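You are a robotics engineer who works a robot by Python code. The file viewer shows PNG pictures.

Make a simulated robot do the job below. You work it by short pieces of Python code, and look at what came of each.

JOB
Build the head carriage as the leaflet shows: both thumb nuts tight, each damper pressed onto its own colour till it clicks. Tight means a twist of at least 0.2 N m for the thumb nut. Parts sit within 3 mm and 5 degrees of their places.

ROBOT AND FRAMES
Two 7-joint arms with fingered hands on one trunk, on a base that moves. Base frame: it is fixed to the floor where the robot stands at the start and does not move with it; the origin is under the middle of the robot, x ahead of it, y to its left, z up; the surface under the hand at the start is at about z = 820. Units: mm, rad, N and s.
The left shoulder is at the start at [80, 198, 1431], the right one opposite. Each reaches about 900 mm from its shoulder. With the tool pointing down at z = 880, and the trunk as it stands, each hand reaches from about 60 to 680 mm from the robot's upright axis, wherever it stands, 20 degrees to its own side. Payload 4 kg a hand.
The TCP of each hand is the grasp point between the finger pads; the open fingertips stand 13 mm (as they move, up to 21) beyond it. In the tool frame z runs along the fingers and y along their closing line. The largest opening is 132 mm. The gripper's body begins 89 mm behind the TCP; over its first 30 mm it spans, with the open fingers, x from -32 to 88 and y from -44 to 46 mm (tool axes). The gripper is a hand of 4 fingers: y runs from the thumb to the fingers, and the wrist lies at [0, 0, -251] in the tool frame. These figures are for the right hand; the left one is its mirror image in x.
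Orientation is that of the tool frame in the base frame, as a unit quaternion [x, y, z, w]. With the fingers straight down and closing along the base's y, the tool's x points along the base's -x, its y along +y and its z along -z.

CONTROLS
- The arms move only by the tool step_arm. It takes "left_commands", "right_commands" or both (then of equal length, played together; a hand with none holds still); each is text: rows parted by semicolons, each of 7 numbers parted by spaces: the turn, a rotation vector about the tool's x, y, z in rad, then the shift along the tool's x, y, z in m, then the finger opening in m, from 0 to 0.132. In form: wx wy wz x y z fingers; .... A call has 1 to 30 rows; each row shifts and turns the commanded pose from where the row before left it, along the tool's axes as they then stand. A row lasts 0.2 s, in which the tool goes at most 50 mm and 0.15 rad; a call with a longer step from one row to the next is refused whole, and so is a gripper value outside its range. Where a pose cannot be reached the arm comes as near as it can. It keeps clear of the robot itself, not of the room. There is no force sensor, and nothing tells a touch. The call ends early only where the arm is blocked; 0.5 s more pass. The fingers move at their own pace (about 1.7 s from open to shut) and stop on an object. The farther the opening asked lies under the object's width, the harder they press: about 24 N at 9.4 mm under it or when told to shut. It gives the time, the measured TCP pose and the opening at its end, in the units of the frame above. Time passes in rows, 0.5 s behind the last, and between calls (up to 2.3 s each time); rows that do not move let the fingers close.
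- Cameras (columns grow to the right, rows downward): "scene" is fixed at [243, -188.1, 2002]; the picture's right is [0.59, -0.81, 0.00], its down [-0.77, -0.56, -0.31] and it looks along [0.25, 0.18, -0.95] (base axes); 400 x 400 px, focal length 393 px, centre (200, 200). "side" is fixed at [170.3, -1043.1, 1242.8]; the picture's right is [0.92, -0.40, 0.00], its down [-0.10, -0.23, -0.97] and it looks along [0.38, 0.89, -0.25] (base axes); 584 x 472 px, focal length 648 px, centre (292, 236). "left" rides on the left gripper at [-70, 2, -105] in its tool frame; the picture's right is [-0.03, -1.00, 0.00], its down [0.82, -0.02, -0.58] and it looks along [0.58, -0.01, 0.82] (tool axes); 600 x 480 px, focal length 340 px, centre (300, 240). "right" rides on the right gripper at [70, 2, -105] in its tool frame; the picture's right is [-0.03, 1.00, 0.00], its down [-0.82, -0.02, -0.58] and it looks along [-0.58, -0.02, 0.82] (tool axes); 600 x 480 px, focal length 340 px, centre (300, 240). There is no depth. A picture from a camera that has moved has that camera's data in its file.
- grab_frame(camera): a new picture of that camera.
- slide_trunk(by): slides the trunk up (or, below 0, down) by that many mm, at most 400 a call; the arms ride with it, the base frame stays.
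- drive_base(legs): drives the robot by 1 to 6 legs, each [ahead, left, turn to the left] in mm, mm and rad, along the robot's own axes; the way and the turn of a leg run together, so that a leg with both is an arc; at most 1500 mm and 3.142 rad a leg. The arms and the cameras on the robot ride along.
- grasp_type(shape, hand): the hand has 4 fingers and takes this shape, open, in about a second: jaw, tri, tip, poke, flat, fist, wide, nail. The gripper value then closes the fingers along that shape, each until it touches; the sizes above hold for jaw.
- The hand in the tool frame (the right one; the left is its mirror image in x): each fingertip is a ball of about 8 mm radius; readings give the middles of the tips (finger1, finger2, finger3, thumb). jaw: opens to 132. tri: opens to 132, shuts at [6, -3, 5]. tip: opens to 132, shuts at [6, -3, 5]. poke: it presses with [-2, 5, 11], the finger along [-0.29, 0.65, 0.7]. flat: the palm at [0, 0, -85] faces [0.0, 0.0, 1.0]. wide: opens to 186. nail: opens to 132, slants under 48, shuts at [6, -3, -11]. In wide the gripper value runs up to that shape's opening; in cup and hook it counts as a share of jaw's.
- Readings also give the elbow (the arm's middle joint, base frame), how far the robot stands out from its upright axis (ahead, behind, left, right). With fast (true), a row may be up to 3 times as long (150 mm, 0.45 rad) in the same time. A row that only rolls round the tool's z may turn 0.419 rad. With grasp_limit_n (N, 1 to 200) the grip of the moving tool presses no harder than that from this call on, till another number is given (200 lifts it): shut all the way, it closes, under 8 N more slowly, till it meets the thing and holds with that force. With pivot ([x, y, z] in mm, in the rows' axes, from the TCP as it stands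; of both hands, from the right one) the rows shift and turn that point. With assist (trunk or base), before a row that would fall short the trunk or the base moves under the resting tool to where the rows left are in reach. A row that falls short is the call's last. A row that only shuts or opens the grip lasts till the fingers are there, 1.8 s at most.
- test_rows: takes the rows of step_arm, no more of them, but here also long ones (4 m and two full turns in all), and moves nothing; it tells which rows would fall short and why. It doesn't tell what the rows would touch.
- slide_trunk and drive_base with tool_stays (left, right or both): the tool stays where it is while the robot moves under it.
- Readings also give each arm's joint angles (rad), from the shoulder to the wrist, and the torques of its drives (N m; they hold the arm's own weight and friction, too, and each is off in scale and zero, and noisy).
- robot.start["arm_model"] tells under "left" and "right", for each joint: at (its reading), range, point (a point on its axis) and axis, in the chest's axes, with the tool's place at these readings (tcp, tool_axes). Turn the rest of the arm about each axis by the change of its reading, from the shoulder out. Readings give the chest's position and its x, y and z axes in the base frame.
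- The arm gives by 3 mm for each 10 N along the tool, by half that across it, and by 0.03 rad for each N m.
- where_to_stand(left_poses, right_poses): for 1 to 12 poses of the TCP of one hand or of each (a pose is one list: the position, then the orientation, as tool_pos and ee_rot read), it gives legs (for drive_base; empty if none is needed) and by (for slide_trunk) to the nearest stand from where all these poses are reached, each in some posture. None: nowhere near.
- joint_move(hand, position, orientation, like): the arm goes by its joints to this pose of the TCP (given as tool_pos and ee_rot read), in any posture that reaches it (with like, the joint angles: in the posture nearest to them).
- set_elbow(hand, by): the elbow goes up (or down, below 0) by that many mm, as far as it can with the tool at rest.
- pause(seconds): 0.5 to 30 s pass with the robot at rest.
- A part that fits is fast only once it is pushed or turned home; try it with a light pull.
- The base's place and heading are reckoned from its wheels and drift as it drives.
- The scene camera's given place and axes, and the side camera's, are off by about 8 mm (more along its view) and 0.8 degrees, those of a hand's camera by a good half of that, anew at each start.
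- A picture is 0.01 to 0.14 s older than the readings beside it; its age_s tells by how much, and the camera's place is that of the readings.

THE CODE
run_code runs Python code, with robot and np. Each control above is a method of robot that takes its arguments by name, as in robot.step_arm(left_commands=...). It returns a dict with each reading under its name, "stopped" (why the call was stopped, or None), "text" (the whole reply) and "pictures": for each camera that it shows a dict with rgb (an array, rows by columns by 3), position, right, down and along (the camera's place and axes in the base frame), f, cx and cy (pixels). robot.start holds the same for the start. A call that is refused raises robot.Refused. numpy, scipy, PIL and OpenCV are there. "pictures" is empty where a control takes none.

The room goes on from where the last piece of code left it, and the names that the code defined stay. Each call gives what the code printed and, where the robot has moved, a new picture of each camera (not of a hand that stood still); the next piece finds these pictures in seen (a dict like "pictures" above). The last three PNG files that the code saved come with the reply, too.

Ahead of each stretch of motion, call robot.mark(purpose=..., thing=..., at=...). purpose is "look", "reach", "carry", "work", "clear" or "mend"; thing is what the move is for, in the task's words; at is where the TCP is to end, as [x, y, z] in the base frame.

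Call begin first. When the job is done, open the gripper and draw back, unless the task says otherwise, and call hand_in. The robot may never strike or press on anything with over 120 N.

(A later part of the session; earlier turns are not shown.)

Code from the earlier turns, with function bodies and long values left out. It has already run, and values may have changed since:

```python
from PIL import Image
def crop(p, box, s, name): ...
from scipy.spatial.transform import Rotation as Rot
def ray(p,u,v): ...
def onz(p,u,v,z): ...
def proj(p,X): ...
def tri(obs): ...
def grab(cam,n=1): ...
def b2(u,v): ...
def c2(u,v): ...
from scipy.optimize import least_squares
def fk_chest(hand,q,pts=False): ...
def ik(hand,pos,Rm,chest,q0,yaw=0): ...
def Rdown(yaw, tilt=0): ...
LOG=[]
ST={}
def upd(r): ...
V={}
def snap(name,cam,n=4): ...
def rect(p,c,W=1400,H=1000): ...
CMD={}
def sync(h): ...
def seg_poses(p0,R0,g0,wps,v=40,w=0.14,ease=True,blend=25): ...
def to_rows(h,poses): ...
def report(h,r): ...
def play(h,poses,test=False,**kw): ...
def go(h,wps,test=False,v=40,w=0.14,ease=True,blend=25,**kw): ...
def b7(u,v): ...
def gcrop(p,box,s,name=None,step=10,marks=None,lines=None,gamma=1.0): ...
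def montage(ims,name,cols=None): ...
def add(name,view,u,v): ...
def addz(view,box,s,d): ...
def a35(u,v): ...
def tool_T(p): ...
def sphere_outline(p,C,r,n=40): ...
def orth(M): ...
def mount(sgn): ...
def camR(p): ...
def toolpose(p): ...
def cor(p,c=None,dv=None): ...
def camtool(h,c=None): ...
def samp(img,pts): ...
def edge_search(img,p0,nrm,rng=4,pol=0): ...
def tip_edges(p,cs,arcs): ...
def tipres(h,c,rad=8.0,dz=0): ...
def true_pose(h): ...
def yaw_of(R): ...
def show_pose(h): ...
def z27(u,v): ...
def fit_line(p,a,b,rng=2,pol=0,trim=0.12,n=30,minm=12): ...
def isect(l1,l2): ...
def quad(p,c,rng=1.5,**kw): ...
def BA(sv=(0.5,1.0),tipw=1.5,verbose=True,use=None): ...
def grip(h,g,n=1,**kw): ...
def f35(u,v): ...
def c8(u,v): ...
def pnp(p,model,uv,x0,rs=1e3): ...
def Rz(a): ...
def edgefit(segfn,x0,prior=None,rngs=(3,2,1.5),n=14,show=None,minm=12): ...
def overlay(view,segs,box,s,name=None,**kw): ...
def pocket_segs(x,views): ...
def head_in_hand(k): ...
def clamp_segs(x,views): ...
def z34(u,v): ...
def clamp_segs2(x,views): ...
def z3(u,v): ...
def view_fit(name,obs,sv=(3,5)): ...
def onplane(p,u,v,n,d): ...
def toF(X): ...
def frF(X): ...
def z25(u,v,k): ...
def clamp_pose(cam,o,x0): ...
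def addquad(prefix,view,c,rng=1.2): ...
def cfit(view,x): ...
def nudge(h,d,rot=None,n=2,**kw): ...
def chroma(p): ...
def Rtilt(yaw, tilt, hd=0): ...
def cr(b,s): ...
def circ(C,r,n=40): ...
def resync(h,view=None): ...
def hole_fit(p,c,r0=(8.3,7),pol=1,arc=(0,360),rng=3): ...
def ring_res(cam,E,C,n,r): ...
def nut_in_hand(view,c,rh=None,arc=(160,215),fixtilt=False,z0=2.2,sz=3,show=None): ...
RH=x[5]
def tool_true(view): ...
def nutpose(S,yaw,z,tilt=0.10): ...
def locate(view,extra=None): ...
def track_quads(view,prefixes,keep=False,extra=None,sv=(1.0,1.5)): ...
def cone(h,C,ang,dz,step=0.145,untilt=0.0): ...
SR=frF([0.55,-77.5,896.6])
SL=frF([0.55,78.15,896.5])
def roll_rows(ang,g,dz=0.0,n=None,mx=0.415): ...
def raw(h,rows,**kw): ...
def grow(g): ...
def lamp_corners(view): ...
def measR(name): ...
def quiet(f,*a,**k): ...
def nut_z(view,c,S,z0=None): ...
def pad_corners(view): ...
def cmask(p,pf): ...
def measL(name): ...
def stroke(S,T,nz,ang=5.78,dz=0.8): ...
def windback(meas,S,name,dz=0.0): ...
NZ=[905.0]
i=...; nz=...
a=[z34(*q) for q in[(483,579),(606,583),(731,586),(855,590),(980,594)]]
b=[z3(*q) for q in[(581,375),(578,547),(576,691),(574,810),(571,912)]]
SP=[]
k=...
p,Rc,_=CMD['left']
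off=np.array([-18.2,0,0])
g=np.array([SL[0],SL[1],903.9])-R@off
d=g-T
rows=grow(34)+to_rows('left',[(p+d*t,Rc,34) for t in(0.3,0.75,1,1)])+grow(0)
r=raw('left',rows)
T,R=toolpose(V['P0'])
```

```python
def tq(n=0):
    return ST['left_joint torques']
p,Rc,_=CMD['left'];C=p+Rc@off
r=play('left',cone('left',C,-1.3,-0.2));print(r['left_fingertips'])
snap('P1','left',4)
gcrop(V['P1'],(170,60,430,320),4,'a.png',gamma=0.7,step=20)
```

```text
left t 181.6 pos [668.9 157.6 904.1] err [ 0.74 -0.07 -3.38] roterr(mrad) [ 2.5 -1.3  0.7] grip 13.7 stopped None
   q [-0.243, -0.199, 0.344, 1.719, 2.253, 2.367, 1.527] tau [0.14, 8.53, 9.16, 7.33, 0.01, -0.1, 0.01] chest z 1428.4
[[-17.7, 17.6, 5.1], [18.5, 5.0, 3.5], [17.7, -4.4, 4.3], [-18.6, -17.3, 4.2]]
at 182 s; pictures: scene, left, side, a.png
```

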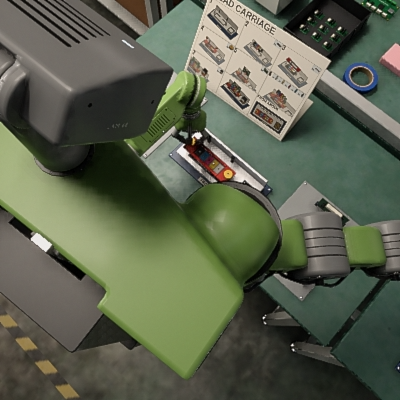

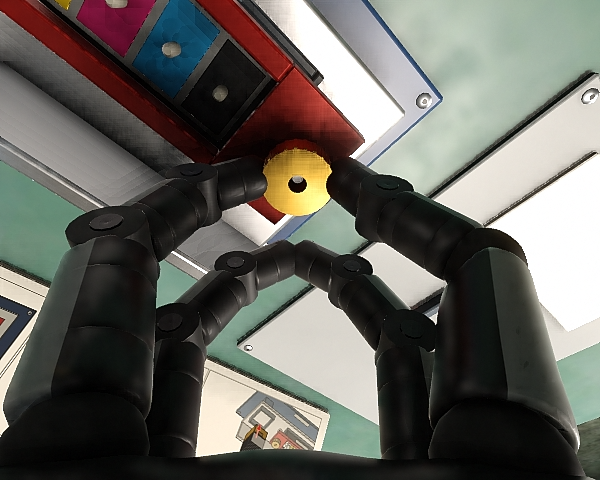

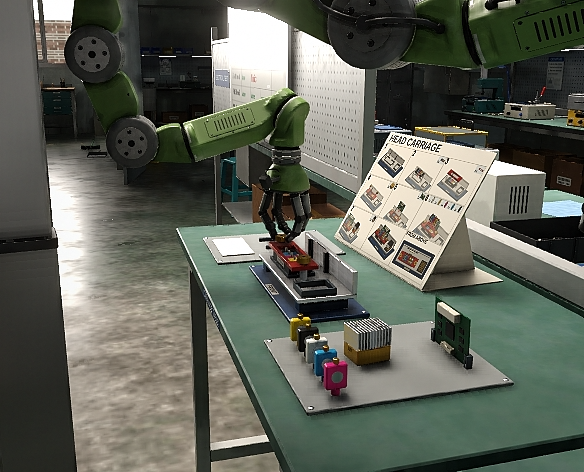

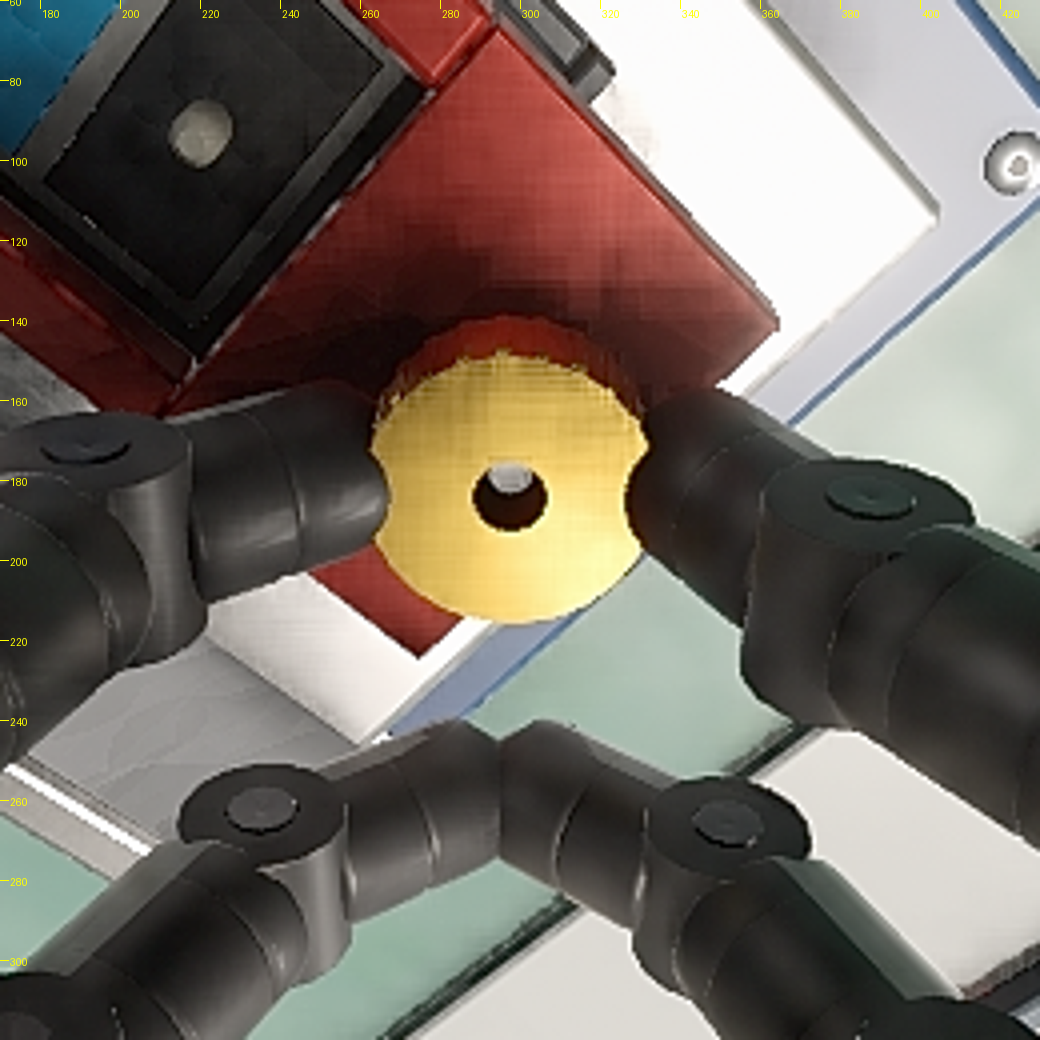

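```python
def nut_center_tool(view,c,z=2.5):
    p=V[view];ct=camtool('left')
    E=hole_fit(p,c,r0=(9.2,8.3),arc=(150,390));
    s=least_squares(lambda x:ring_res(ct,E,np.array([x[0],x[1],z]),np.array([0,0,1.]),RH)/0.1,[-18,0],loss='soft_l1');return np.array([*s.x,z])
def unwrap(view,C,r0=11.5,r1=15,a0=0,a1=360):
    ct=camtool('left');A=np.radians(np.linspace(a0,a1,1440));Rr=np.linspace(r0,r1,60)
    X=C+np.stack([Rr[:,None]*np.cos(A),Rr[:,None]*np.sin(A),0*Rr[:,None]*A],-1)
    return samp(V[view]['rgb'].astype(float),proj(ct,X)).astype(np.uint8)
ims=[]
for k,c in(('P0',(297.5,185.6)),('P1',(297.5,184.2))):
    C=nut_center_tool(k,c);print(k,C);ims.append(Image.fromarray(unwrap(k,C,11,16,100,260)).resize((1440,200),Image.BICUBIC))
for k,c in(('NL2',(298,229)),('NL3',(296,229)),('NL4',(300,229.3))):
    C=nut_center_tool(k,c,1.6);print(k,C);ims.append(Image.fromarray(unwrap(k,C,11,16,100,260)).resize((1440,200),Image.BICUBIC))
montage(ims,'a.png',1)
montage([gcrop(V[k],b,20,gamma=0.8,step=5) for k,b in(('P0',(283,172,313,198)),('P1',(283,171,313,197)))],'b.png')
```

```text
P0 [-17.58   0.32   2.5 ]
P1 [-18.11   0.29   2.5 ]
NL2 [ 0.88 -0.18  1.6 ]
NL3 [-0.62  0.43  1.6 ]
NL4 [ 0.46 -1.19  1.6 ]
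at 182 s; pictures: a.png, b.png
```

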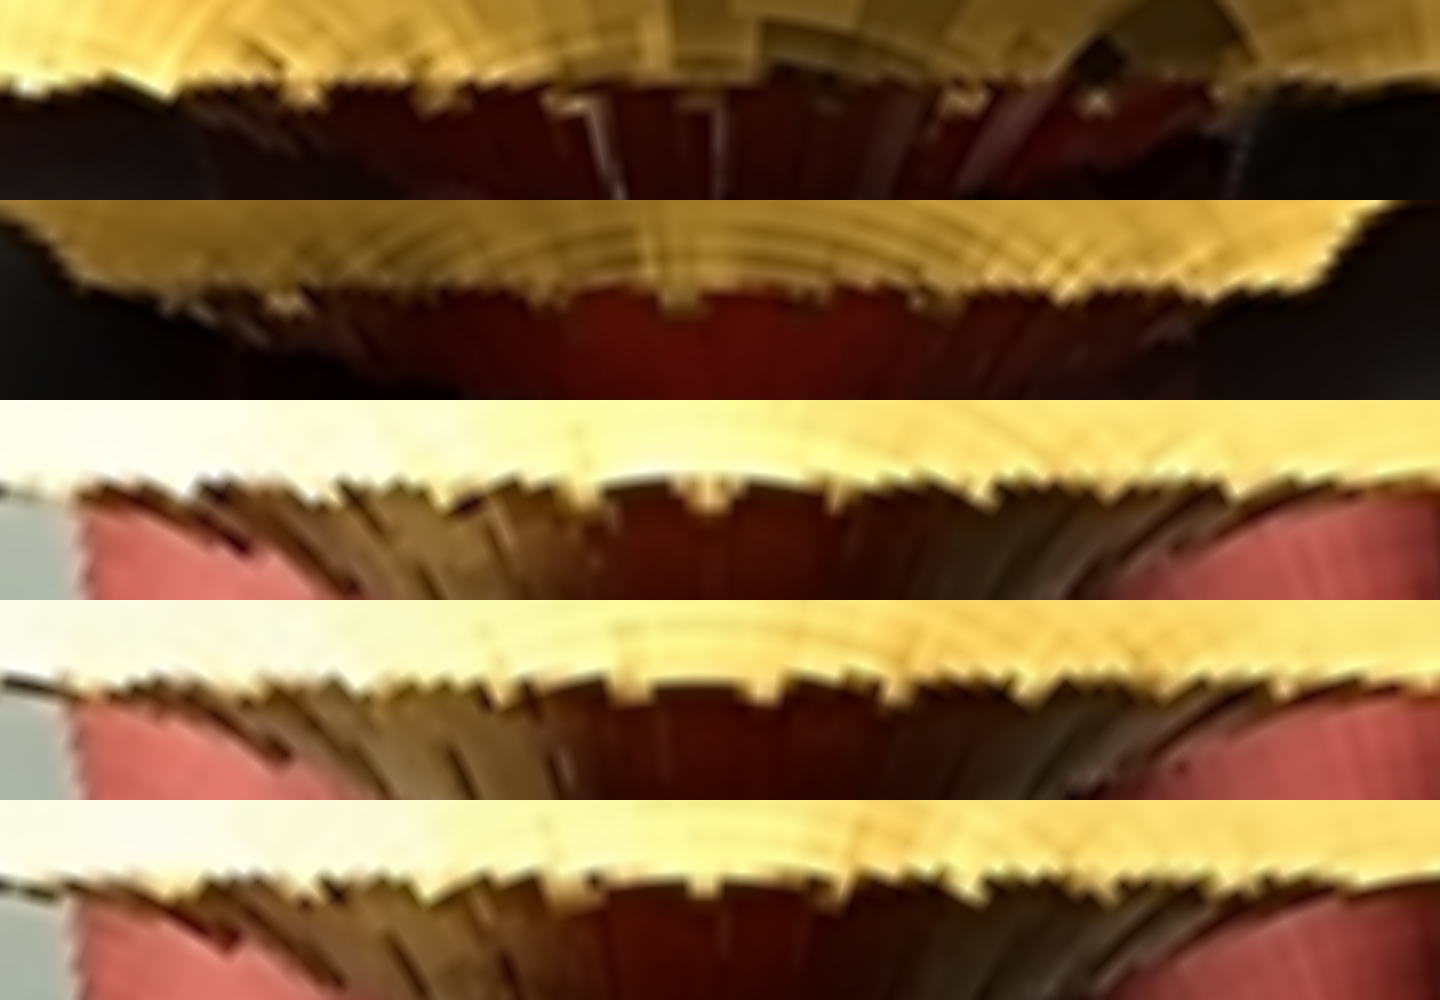

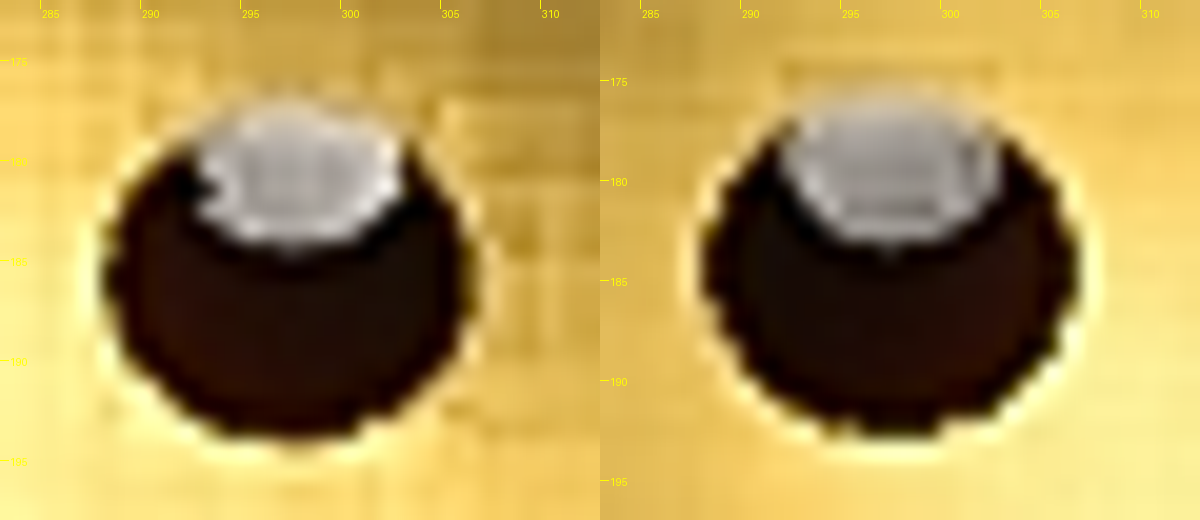

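```python
import inspect
snap('M0','left'); s=snap('SD_a','side'); snap('SC_a','scene')
Image.fromarray(V['M0']['rgb']).save('a.png'); gcrop(V['SD_a'],(150,150,584,400),2.5,'b.png',step=20); Image.fromarray(V['SC_a']['rgb']).resize((800,800)).save('c.png')
print(C,off)
```

```text
[ 0.46 -1.19  1.6 ] [-18.2   0.    0. ]
at 182 s; pictures: a.png, b.png, c.png
```

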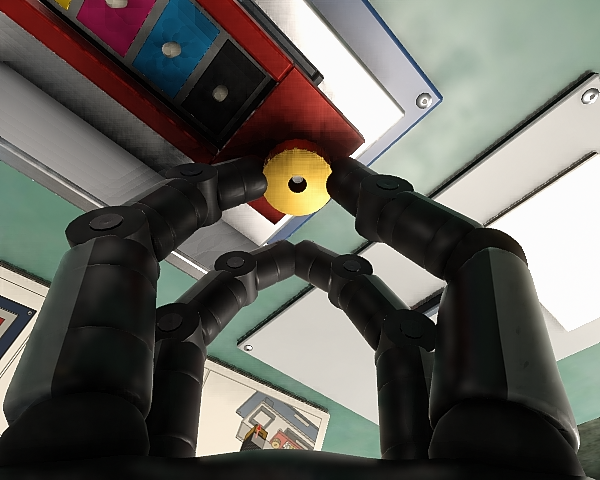

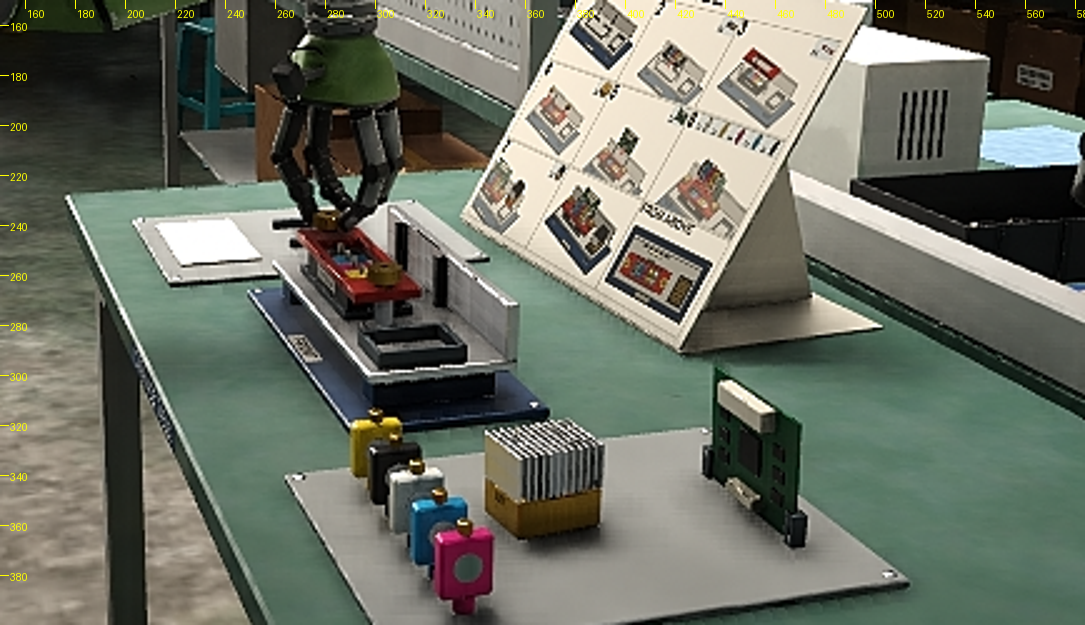

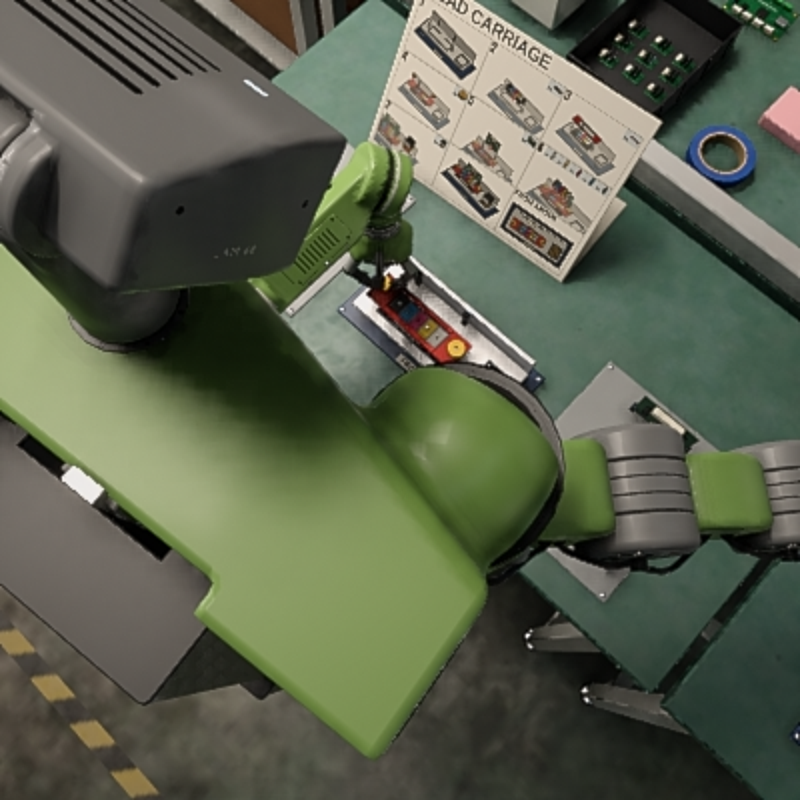

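```python
Cn=CMD['left'][0]+CMD['left'][1]@off
ps=cone('left',Cn,-1.2,-0.15)
robot.mark(purpose='work',thing='second thumb nut',at=[float(x) for x in ps[-1][0]])
r=play('left',ps)
snap('M1','left');show_pose('left')
print(ST['left_joint torques'],ST['left_fingertips'])
for v in('M0','M1'):
    pass
U=[unwrap(v,np.array([-18.2,0,2.5])) for v in('M0','M1')]
Image.fromarray(np.vstack(U)).save('b.png')
montage([gcrop(V[v],(230,120,370,240),5,step=0) for v in('M0','M1')],'a.png') if True else None
```

```text
left t 184.0 pos [670.1 136.9 902.3] err [ 1.97 -0.22 -5.03] roterr(mrad) [-0.7  4.4  0.4] grip 13.5 stopped None
   q [-0.3, -0.246, 0.471, 1.616, 2.283, 2.33, 0.412] tau [-0.14, 8.59, 9.71, 7.5, 0.04, 0.05, 0.01] chest z 1428.5
left true [668.5  135.55 902.77] err [ 0.37 -1.57 -4.55] rot err mrad [-1.89  1.66  1.37] yaw 2.5414
[-0.14, 8.59, 9.71, 7.5, 0.04, 0.05, 0.01] [[-17.7, 17.6, 5.1], [18.5, 5.0, 3.5], [17.7, -4.4, 4.3], [-18.0, -16.9, 3.9]]
at 184 s; pictures: scene, left, side, b.png, a.png
```

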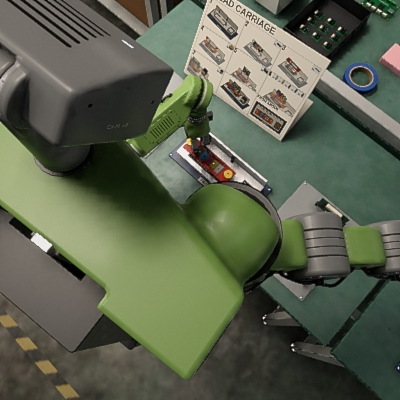

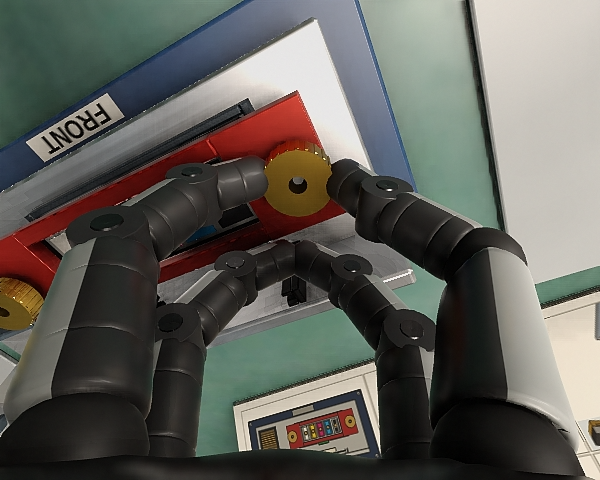

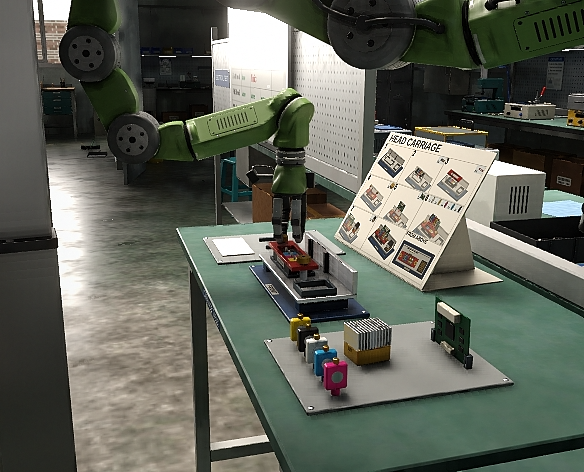

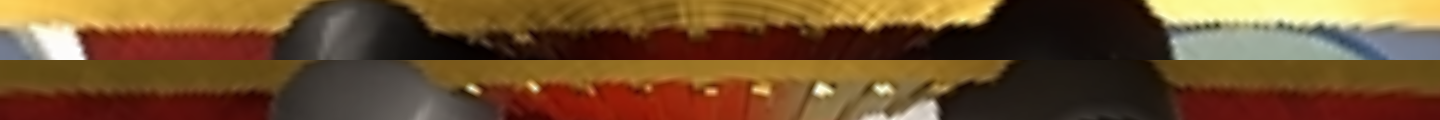

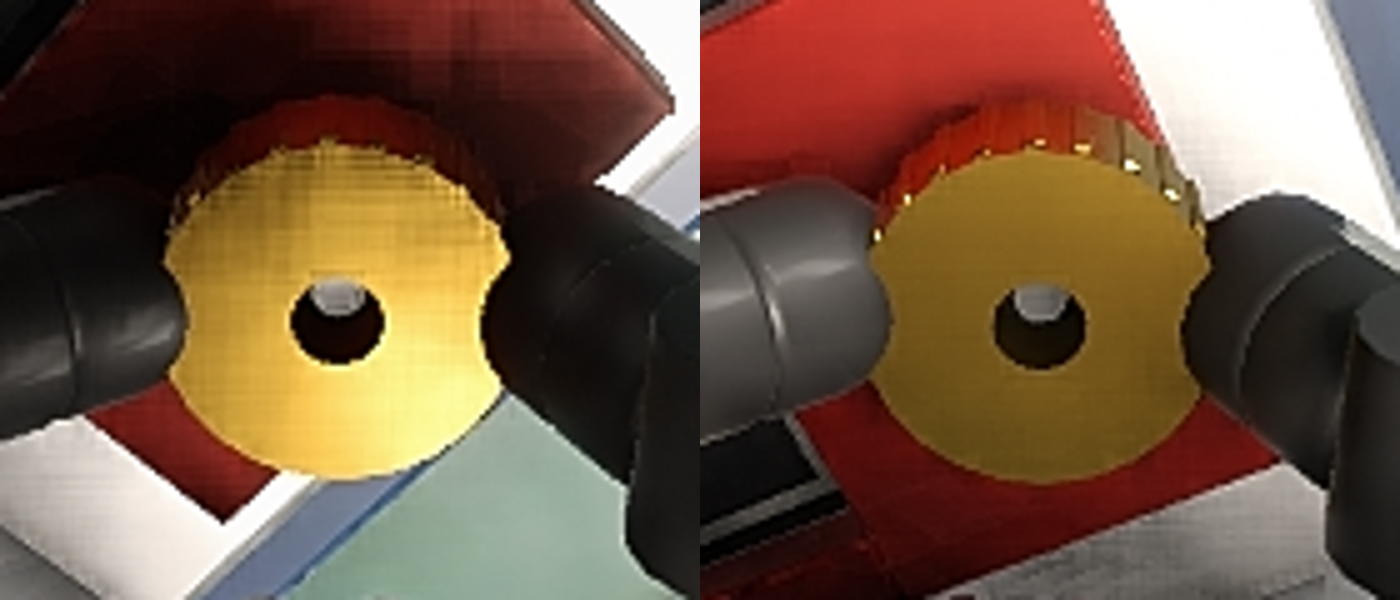

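```python
for v in('M0','M1'):
    try: print(nut_z(v,None,SL,901.3))
    except Exception as e: print(e)
    T,R=tool_true(v);print(T,T+R@off)
print(NZ)
for L in LOG[-14:]:
    print(L.get('clock'),L.get('left_tool_pos'),L.get('left_gripper_width'),L.get('left_joint torques'),L.get('left_joint angles')[-1])
```

```text
M0 nut top z 902.63 31 yaw -2.545
902.6305273584011
[668.18 158.28 903.78] [653.12 148.05 903.71]
M1 nut top z 903.09 31 yaw 2.541
903.087816719891
[668.5  135.55 902.77] [653.48 145.83 902.78]
[np.float64(901.7829446026234)]
138.0 [654.8, 146.2, 905.6] 0.2 [-0.67, 4.9, 9.08, 5.59, 0.78, 0.55, 0.04] -2.787
138.6 [654.1, 147.4, 906.7] 0.2 [-0.04, 5.08, 10.16, 7.42, 0.25, 0.71, 0.05] -2.794
142.7 [653.7, 147.3, 906.8] 18.7 [0.08, 7.61, 7.76, 6.65, -0.01, 0.03, 0.07] 2.831
146.9 [653.6, 147.5, 905.3] 0.1 [-1.28, 6.11, 10.38, 6.87, 0.63, 0.37, 0.03] -2.801
150.9 [654.1, 147.1, 905.6] 19.1 [-0.55, 7.03, 8.01, 6.53, 0.05, -0.03, 0.1] 2.826
155.2 [654.0, 146.2, 904.8] 0.0 [-0.01, 6.63, 9.82, 7.15, 0.35, -0.08, -0.01] -2.791
159.6 [654.2, 145.5, 904.7] 17.6 [0.0, 6.94, 8.23, 6.95, 0.11, -0.05, 0.06] 2.836
163.6 [654.6, 146.7, 905.8] 0.1 [-0.49, 6.62, 10.12, 7.0, 0.35, 0.27, -0.02] -2.789
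167.8 [654.5, 146.8, 905.9] 17.6 [-0.19, 6.97, 8.3, 6.92, 0.01, 0.0, 0.02] 2.838
172.3 [654.3, 146.3, 903.8] 0.0 [-0.16, 7.4, 11.22, 7.5, 0.19, -0.06, 0.02] -2.786
176.5 [656.2, 146.0, 904.0] 17.2 [0.12, 6.73, 8.22, 7.17, 0.11, -0.09, 0.04] 2.838
179.1 [649.0, 162.7, 904.3] 15.8 [0.01, 6.84, 7.88, 6.83, 0.01, 0.11, 0.05] 2.787
181.6 [668.9, 157.6, 904.1] 13.7 [0.14, 8.53, 9.16, 7.33, 0.01, -0.1, 0.01] 1.527
184.0 [670.1, 136.9, 902.3] 13.5 [-0.14, 8.59, 9.71, 7.5, 0.04, 0.05, 0.01] 0.412
at 184 s; pictures: none, as the robot has not moved
```

```python
Cn=CMD['left'][0]+CMD['left'][1]@off
p,R,g=CMD['left']
CMD['left'][2]=34.0
ps=[(p,R,34.0)]+cone('left',Cn,2.5,0.0)
CMD['left'][2]=g
robot.mark(purpose='work',thing='second thumb nut',at=[float(x) for x in ps[-1][0]])
r=play('left',ps)
snap('M2','left');T,R=show_pose('left');print(T+R@off)
print(ST['left_fingertips'])
gcrop(V['M2'],(200,100,400,260),5,'a.png',marks=proj(camtool('left'),np.array([[-18.2,0,2.0]])))
```

```text
left t 189.3 pos [647.8 164.3 904.5] err [ 0.53 -0.35 -2.83] roterr(mrad) [2.8 0.5 0.5] grip 34.6 stopped None
   q [-0.239, -0.199, 0.22, 1.868, 2.222, 2.412, 2.793] tau [-0.21, 7.07, 7.78, 6.66, 0.08, -0.06, 0.12] chest z 1428.4
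left true [646.24 162.82 904.46] err [-1.03 -1.83 -2.87] rot err mrad [ 4.1  -0.57 -0.68] yaw -1.2438
[652.09 145.59 904.39]
[[-18.4, 25.6, 4.8], [17.9, 23.4, 4.1], [18.0, -25.0, 4.7], [-19.3, -25.0, 4.6]]
at 189 s; pictures: scene, left, side, a.png
```

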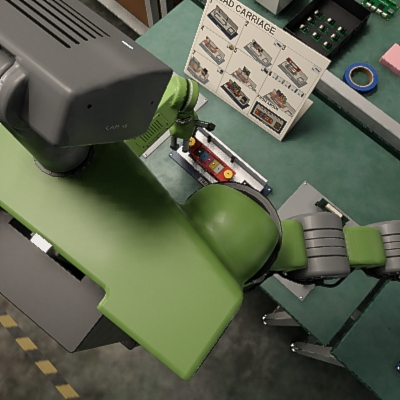

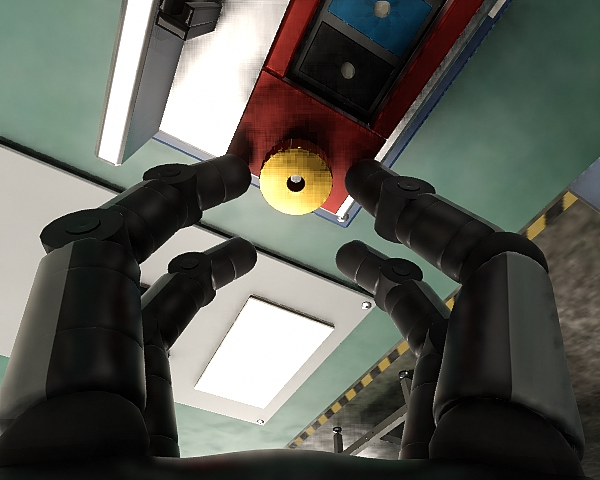

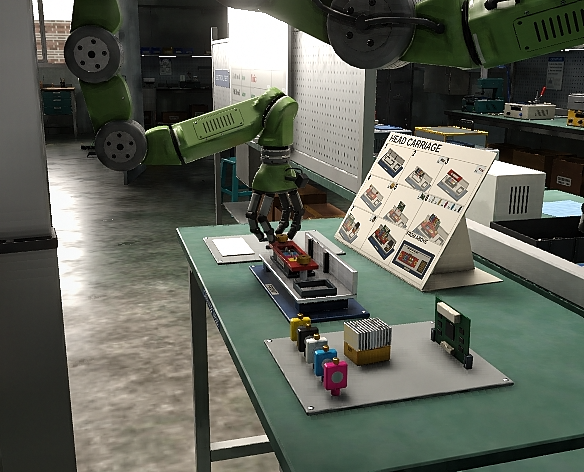

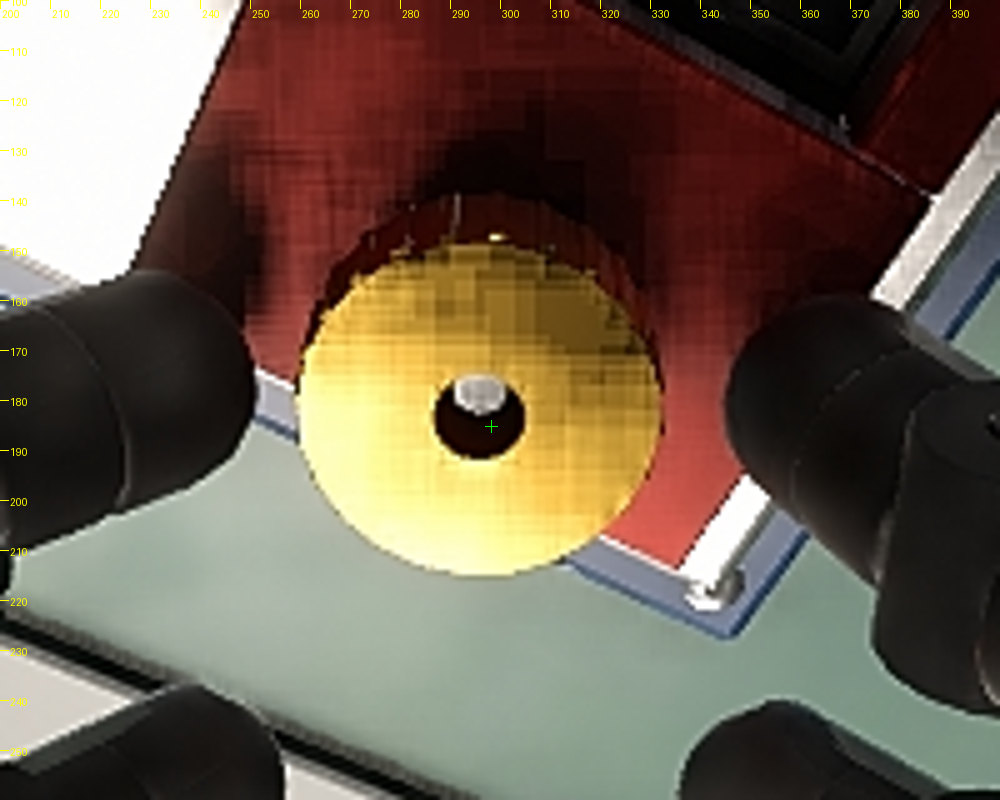

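```python
p,R,g=CMD['left']
p1=p+R@np.array([0,0.6,0])+[0,0,-0.5]
CMD_save=list(CMD['left'])
CMD['left']=[p1,R,0.0]
Cn=p1+R@off
ps=cone('left',Cn,-2.5,-0.2)
CMD['left']=CMD_save
ps=[(p1,R,g),(p1,R,0.0),(p1,R,0.0),(p1,R,0.0)]+ps
robot.mark(purpose='work',thing='second thumb nut',at=[float(x) for x in ps[-1][0]])
r=play('left',ps)
snap('M3','left');T,R=show_pose('left');print(T+R@off)
print(ST['left_fingertips'])
montage([gcrop(V[v],(230,120,370,240),5,step=0) for v in('M1','M3')],'a.png')
```

```text
left t 194.9 pos [665.9 137.7 903. ] err [-2.8   0.39 -3.63] roterr(mrad) [-0.1  6.3 -3.4] grip 14.2 stopped None
   q [-0.298, -0.246, 0.468, 1.616, 2.279, 2.334, 0.405] tau [-1.2, 12.25, 12.65, 8.7, 0.79, -0.53, -0.04] chest z 1428.2
left true [665.67 138.31 903.08] err [-3.02  1.   -3.55] rot err mrad [-0.68  6.   -3.1 ] yaw 2.5370
[650.7  148.66 903.16]
[[-17.4, 16.3, 3.0], [18.4, 5.3, 4.0], [18.0, -3.8, 3.8], [-18.9, -17.9, 3.6]]
at 195 s; pictures: scene, left, side, a.png
```

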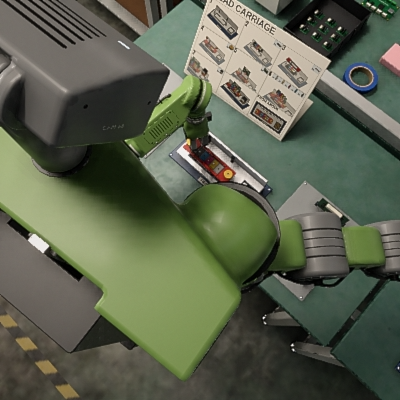

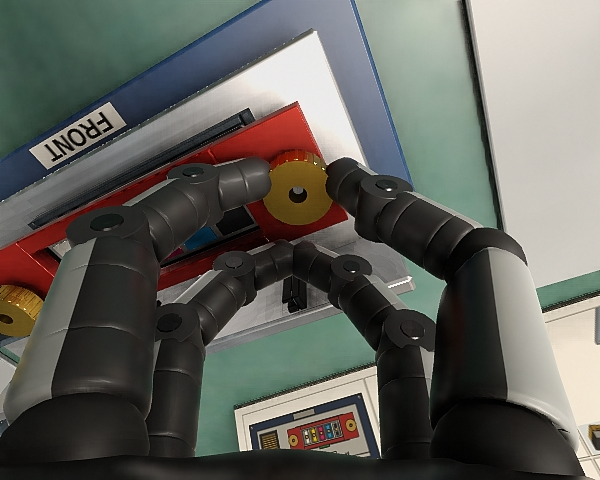

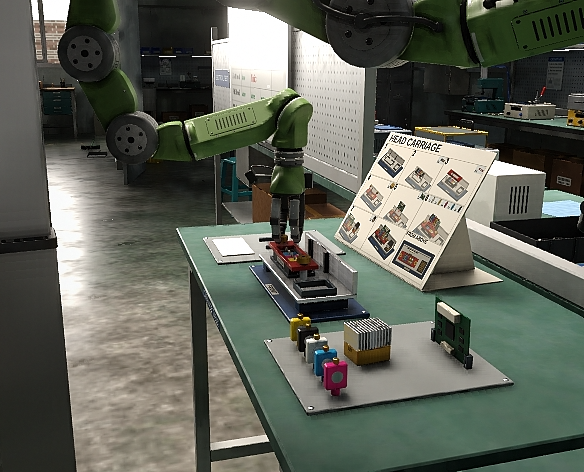

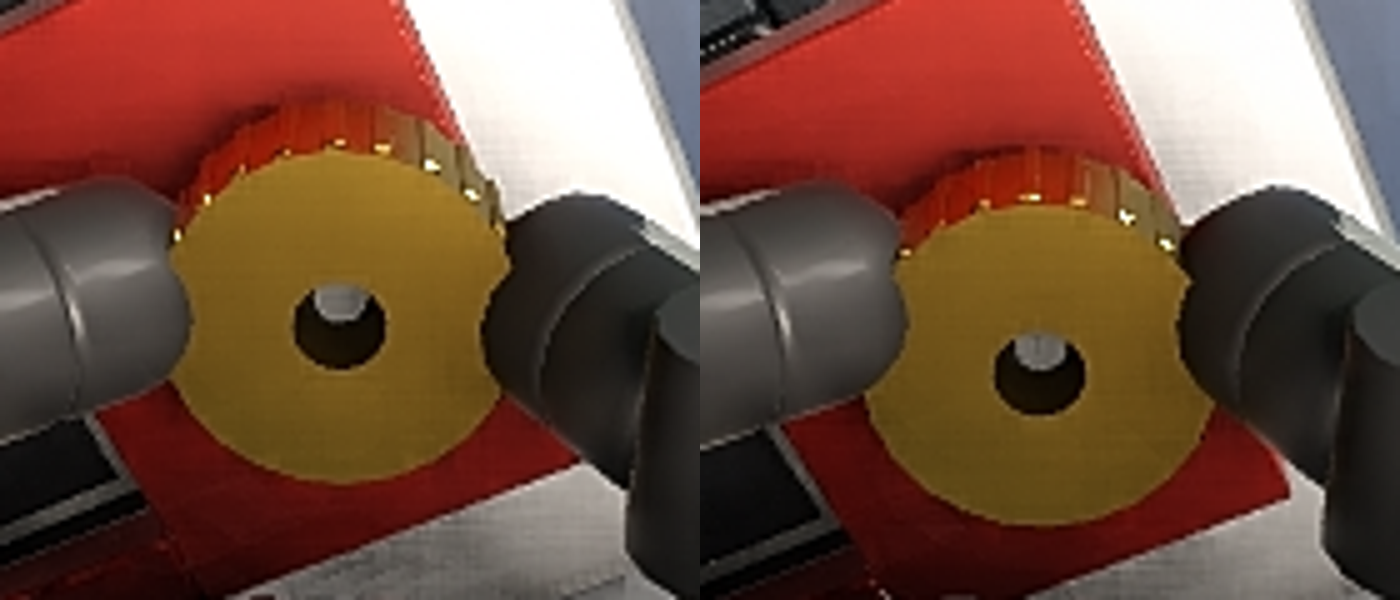

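```python
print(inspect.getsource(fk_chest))
def jac(h,q):
    m=robot.start['arm_model'][h];at=np.array(m['at']);P=np.array(m['point'],float);A=np.array(m['axis'],float);tcp=np.array(m['tcp'],float)
    P=P.copy();A=A.copy();Tl=np.array(m['tool_axes'],float)
    for i in range(7):
        Rr=Rot.from_rotvec(A[i]/np.linalg.norm(A[i])*(q[i]-at[i])).as_matrix()
        for j in range(i+1,7):
            P[j]=P[i]+Rr@(P[j]-P[i]);A[j]=Rr@A[j]
        tcp=P[i]+Rr@(tcp-P[i])
    return P,A,tcp
def wrench(h,q,dtau,pt_off=np.zeros(3),sig=np.array([.15,.3,.3,.2,.07,.07,.04]),prior_m=None):
    P,A,tcp=jac(h,q);c=tcp+pt_off
    J=np.array([np.r_[np.cross(A[i],(c-P[i])/1000),A[i]] for i in range(7)])
    W=J/sig[:,None];b=np.array(dtau)/sig
    if prior_m is not None:
        W=np.vstack([W,np.diag([0,0,0,1/prior_m,1/prior_m,0])]);b=np.r_[b,np.zeros(6)]
    x,*_=np.linalg.lstsq(W,b,rcond=None);cov=np.linalg.inv(W.T@W)
    return x,np.sqrt(np.diag(cov))
t1=np.array(LOG[-3]['left_joint torques']);t3=np.array(LOG[-1]['left_joint torques']);print(t1,t3)
print(wrench('left',ST['left_joint angles'],t3-t1,np.array([*(SL-np.array([665.7,138.3])),-5]),prior_m=0.05))
```

```text
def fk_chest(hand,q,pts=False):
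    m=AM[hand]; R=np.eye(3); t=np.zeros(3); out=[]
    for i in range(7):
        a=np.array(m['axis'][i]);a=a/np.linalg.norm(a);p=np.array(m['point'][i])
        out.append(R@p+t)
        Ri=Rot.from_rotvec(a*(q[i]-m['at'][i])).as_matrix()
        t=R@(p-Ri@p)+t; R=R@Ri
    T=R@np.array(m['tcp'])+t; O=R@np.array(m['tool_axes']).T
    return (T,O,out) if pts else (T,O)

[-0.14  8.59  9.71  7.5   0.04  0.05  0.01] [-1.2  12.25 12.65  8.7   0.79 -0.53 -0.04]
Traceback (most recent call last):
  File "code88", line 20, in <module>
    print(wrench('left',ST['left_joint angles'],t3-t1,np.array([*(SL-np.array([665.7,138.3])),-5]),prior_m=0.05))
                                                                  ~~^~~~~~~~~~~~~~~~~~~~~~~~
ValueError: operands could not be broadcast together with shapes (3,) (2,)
at 195 s; pictures: none, as the robot has not moved
```

```python
print(SL,SR)
print(wrench('left',ST['left_joint angles'],t3-t1,np.array([SL[0]-665.7,SL[1]-138.3,-5]),prior_m=0.05))
P,A,tcp=jac('left',ST['left_joint angles']);print(A[6],P[6],tcp)
for L in LOG[-8:]:
    print(L.get('clock'),L.get('left_tool_pos'),L.get('left_gripper_width'),L.get('left_joint torques'),L.get('left_joint angles')[-1])
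r=robot.grab_frame(camera='left');print([k for k in r.keys()]); print(r['text'])
```

```text
[653.02 147.   896.5 ] [634.02  -7.48 896.6 ]
(array([ 6.2 , -5.06, -0.53,  0.  ,  0.  , -0.06]), array([0.49, 0.35, 0.7 , 0.05, 0.05, 0.04]))
[0. 0. 1.] [ 397.86  101.09 -342.15] [ 397.43  100.83 -523.55]
167.8 [654.5, 146.8, 905.9] 17.6 [-0.19, 6.97, 8.3, 6.92, 0.01, 0.0, 0.02] 2.838
172.3 [654.3, 146.3, 903.8] 0.0 [-0.16, 7.4, 11.22, 7.5, 0.19, -0.06, 0.02] -2.786
176.5 [656.2, 146.0, 904.0] 17.2 [0.12, 6.73, 8.22, 7.17, 0.11, -0.09, 0.04] 2.838
179.1 [649.0, 162.7, 904.3] 15.8 [0.01, 6.84, 7.88, 6.83, 0.01, 0.11, 0.05] 2.787
181.6 [668.9, 157.6, 904.1] 13.7 [0.14, 8.53, 9.16, 7.33, 0.01, -0.1, 0.01] 1.527
184.0 [670.1, 136.9, 902.3] 13.5 [-0.14, 8.59, 9.71, 7.5, 0.04, 0.05, 0.01] 0.412
189.3 [647.8, 164.3, 904.5] 34.6 [-0.21, 7.07, 7.78, 6.66, 0.08, -0.06, 0.12] 2.793
194.9 [665.9, 137.7, 903.0] 14.2 [-1.2, 12.25, 12.65, 8.7, 0.79, -0.53, -0.04] 0.405
['stopped', 'text', 'taken', 'pictures']
taken
at 195 s; pictures: none, as the robot has not moved
```

```python
keys=[k for k in V if V[k].get('hand')=='left'];print(keys[-14:])
def nut_fit(view,g=(-18,0,3)):
    # fit nut top centre in tool frame from hole rim + outer rim
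    p=V[view];ct=camtool('left');img=p['rgb'].astype(float)
    return ct
def rect_top(view,c,half=15,n=450,world=True):
    ct=camtool('left');T,R=toolpose(V[view])
    u=np.linspace(-half,half,n);X,Y=np.meshgrid(-u,-u,indexing='ij')
    D=np.stack([X,Y,0*X],-1)
    Pt=c+ (D@R if world else D)
    Pt[...,2]=c[2]
    return samp(V[view]['rgb'].astype(float),proj(ct,Pt))
for k in keys[-9:]:
    T,R=toolpose(V[k]);print(k,T.round(1),round(yaw_of(R),3))
ims=[gcrop(V[k],(250,130,350,230),4,step=0) for k in keys[-8:]]
W=Image.new('RGB',(1600,800))
for i,im in enumerate(ims):W.paste(im,((i%4)*400,(i//4)*400))
W.save('a.png')
```

```text
['L40', 'L41', 'L42', 'NL0', 'NL1', 'NL2', 'NL3', 'NL4', 'P0', 'P1', 'M0', 'M1', 'M2', 'M3']
NL2 [653.8 145.6 904.2] -1.243
NL3 [651.9 146.8 903.7] -1.244
NL4 [654.2 145.7 902.7] -1.243
P0 [645.9 163.5 906.1] -1.247
P1 [668.2 158.3 903.8] -2.545
M0 [668.2 158.3 903.8] -2.545
M1 [668.5 135.5 902.8] 2.541
M2 [646.2 162.8 904.5] -1.244
M3 [665.7 138.3 903.1] 2.537
at 195 s; pictures: a.png
```

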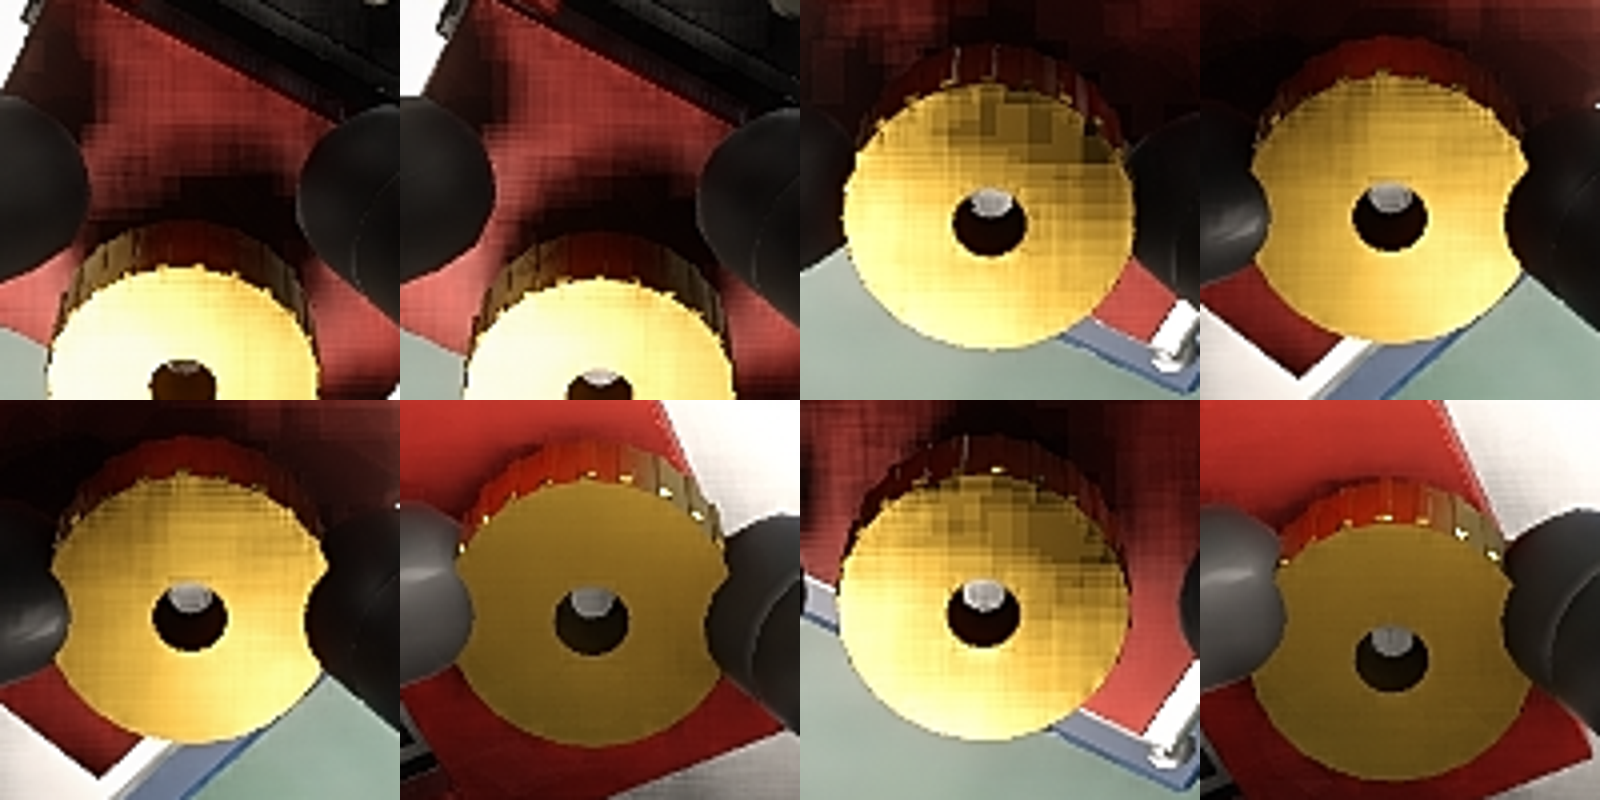

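```python
print(RH)
def ring_edges(img,ct,c,r,angs,rng=2.0,minm=10):
    E=[]
    for a in np.radians(angs):
        P0=c+[r*np.cos(a),r*np.sin(a),0];P1=c+[(r+0.5)*np.cos(a),(r+0.5)*np.sin(a),0]
        u,w=proj(ct,np.array([P0,P1]));n=(w-u)/np.linalg.norm(w-u);e,m=edge_search(img,u,n,rng,0)
        if m>minm:E.append(e)
    return np.array(E)
def stud_depth(view,uv,zt=3.0,rs=None,h='left',show=None):
    ct=camtool(h);img=V[view]['rgb'].astype(float)
    d=ray(ct,*uv) if False else None
    o=ct['position'];dirn=ct['along']+ct['right']*(uv[0]-300)/340+ct['down']*(uv[1]-240)/340
    c=o+dirn*(zt-o[2])/dirn[2];ez=np.array([0,0,1.])
    for rng in(2.5,1.2):
        E=ring_edges(img,ct,c,RH,np.linspace(-110,110,45),rng)
        x=least_squares(lambda x:ring_res(ct,E,np.array([x[0],x[1],zt]),ez,x[2])/0.05,[c[0],c[1],RH],loss='soft_l1').x
        c=np.array([x[0],x[1],zt]);rh=x[2]
    dep=4.6;r0=2.0
    for rng in(2.0,1.2):
        E2=ring_edges(img,ct,c+[0,0,dep],r0,np.linspace(-60,60,25),rng)
        y=least_squares(lambda y:np.r_[ring_res(ct,E2,c+[0,0,y[0]],ez,y[1] if rs is None else rs)/0.05,(y[1]-2)*0.1],[dep,r0],loss='soft_l1').x;dep,r0=y[0],(y[1] if rs is None else rs)
    print(view,'c',c.round(2),'rh %.2f depth %.2f rs %.2f'%(rh,dep,r0),len(E),len(E2))
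    return gcrop(V[view],(int(uv[0])-15,int(uv[1])-15,int(uv[0])+15,int(uv[1])+15),10,step=0,lines=[E,E2])
UV={'P0':(297.5,185.3),'M0':(297.5,184.5),'M1':(298,185.3),'M2':(296,183.3),'M3':(298,194.7)}
for rs in(None,2.0):
    ims=[stud_depth(k,uv,rs=rs) for k,uv in UV.items()]
montage(ims,'a.png')
```

```text
3.244430783794995
P0 c [-17.46   0.31   3.  ] rh 3.37 depth 5.41 rs 2.03 45 25
M0 c [-17.98   0.29   3.  ] rh 3.37 depth 5.49 rs 2.10 45 25
M1 c [-17.53   0.13   3.  ] rh 3.34 depth 5.40 rs 2.09 45 25
M2 c [-18.28   0.9    3.  ] rh 3.31 depth 5.20 rs 2.10 45 25
M3 c [-13.73   0.03   3.  ] rh 3.38 depth 4.68 rs 2.02 45 25
P0 c [-17.46   0.31   3.  ] rh 3.37 depth 5.33 rs 2.00 45 25
M0 c [-17.98   0.29   3.  ] rh 3.37 depth 5.23 rs 2.00 45 25
M1 c [-17.53   0.13   3.  ] rh 3.34 depth 5.17 rs 2.00 45 25
M2 c [-18.28   0.9    3.  ] rh 3.31 depth 4.93 rs 2.00 45 25
M3 c [-13.73   0.03   3.  ] rh 3.38 depth 4.64 rs 2.00 45 25
at 195 s; pictures: a.png
```

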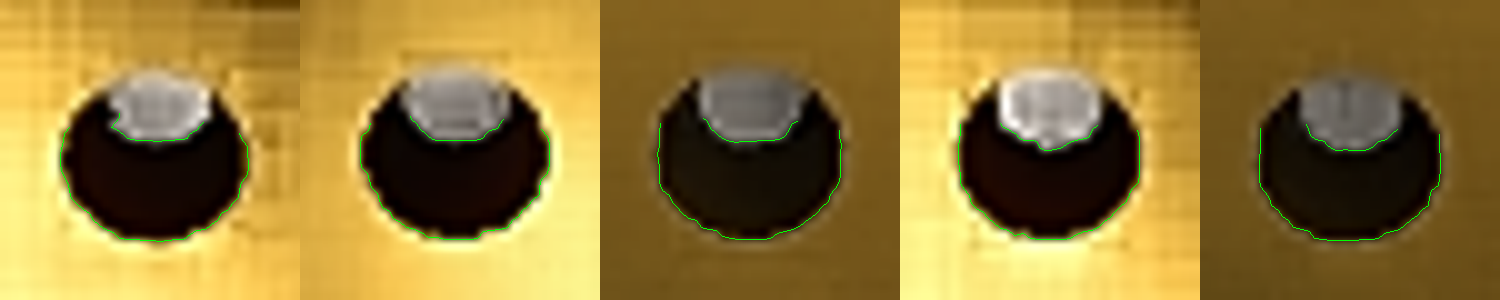

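```python
def backstroke(ang,dz=0.0,shift=np.zeros(3),gopen=34.0,purpose='work',thing='second thumb nut'):
    p,R,g=CMD['left'];Cn=p+R@off
    ps=[(q+np.array(shift)*(i+1)/20 if False else q,Rr,gopen) for i,(q,Rr,_) in enumerate(cone('left',Cn,ang,dz))]
    n=len(ps);ps=[(q+np.array(shift)*(i+1)/n,Rr,gg) for i,(q,Rr,gg) in enumerate(ps)]
    ps=[(p,R,gopen)]+ps
    robot.mark(purpose=purpose,thing=thing,at=[float(x) for x in ps[-1][0]])
    return play('left',ps)
r=backstroke(2.5)
snap('M4','left');T,R=show_pose('left');print(T+R@off,ST['left_fingertips'])
gcrop(V['M4'],(200,100,400,260),5,'a.png',marks=proj(camtool('left'),np.array([[-18.2,0,3.0]])))
```

```text
left t 200.8 pos [647.7 163.8 904.3] err [-0.14 -1.04 -2.33] roterr(mrad) [ 0.5 -2.8  0.5] grip 33.6 stopped None
   q [-0.237, -0.201, 0.216, 1.868, 2.229, 2.407, 2.794] tau [-0.36, 6.19, 7.67, 7.02, 0.12, -0.06, 0.1] chest z 1428.1
left true [645.61 164.19 904.53] err [-2.23 -0.65 -2.1 ] rot err mrad [-0.9  -0.34 -0.57] yaw -1.2437
[651.46 146.96 904.55] [[-17.9, 24.7, 5.4], [18.7, 25.1, 5.1], [18.2, -25.2, 5.1], [-18.3, -24.0, 4.7]]
at 201 s; pictures: scene, left, side, a.png
```

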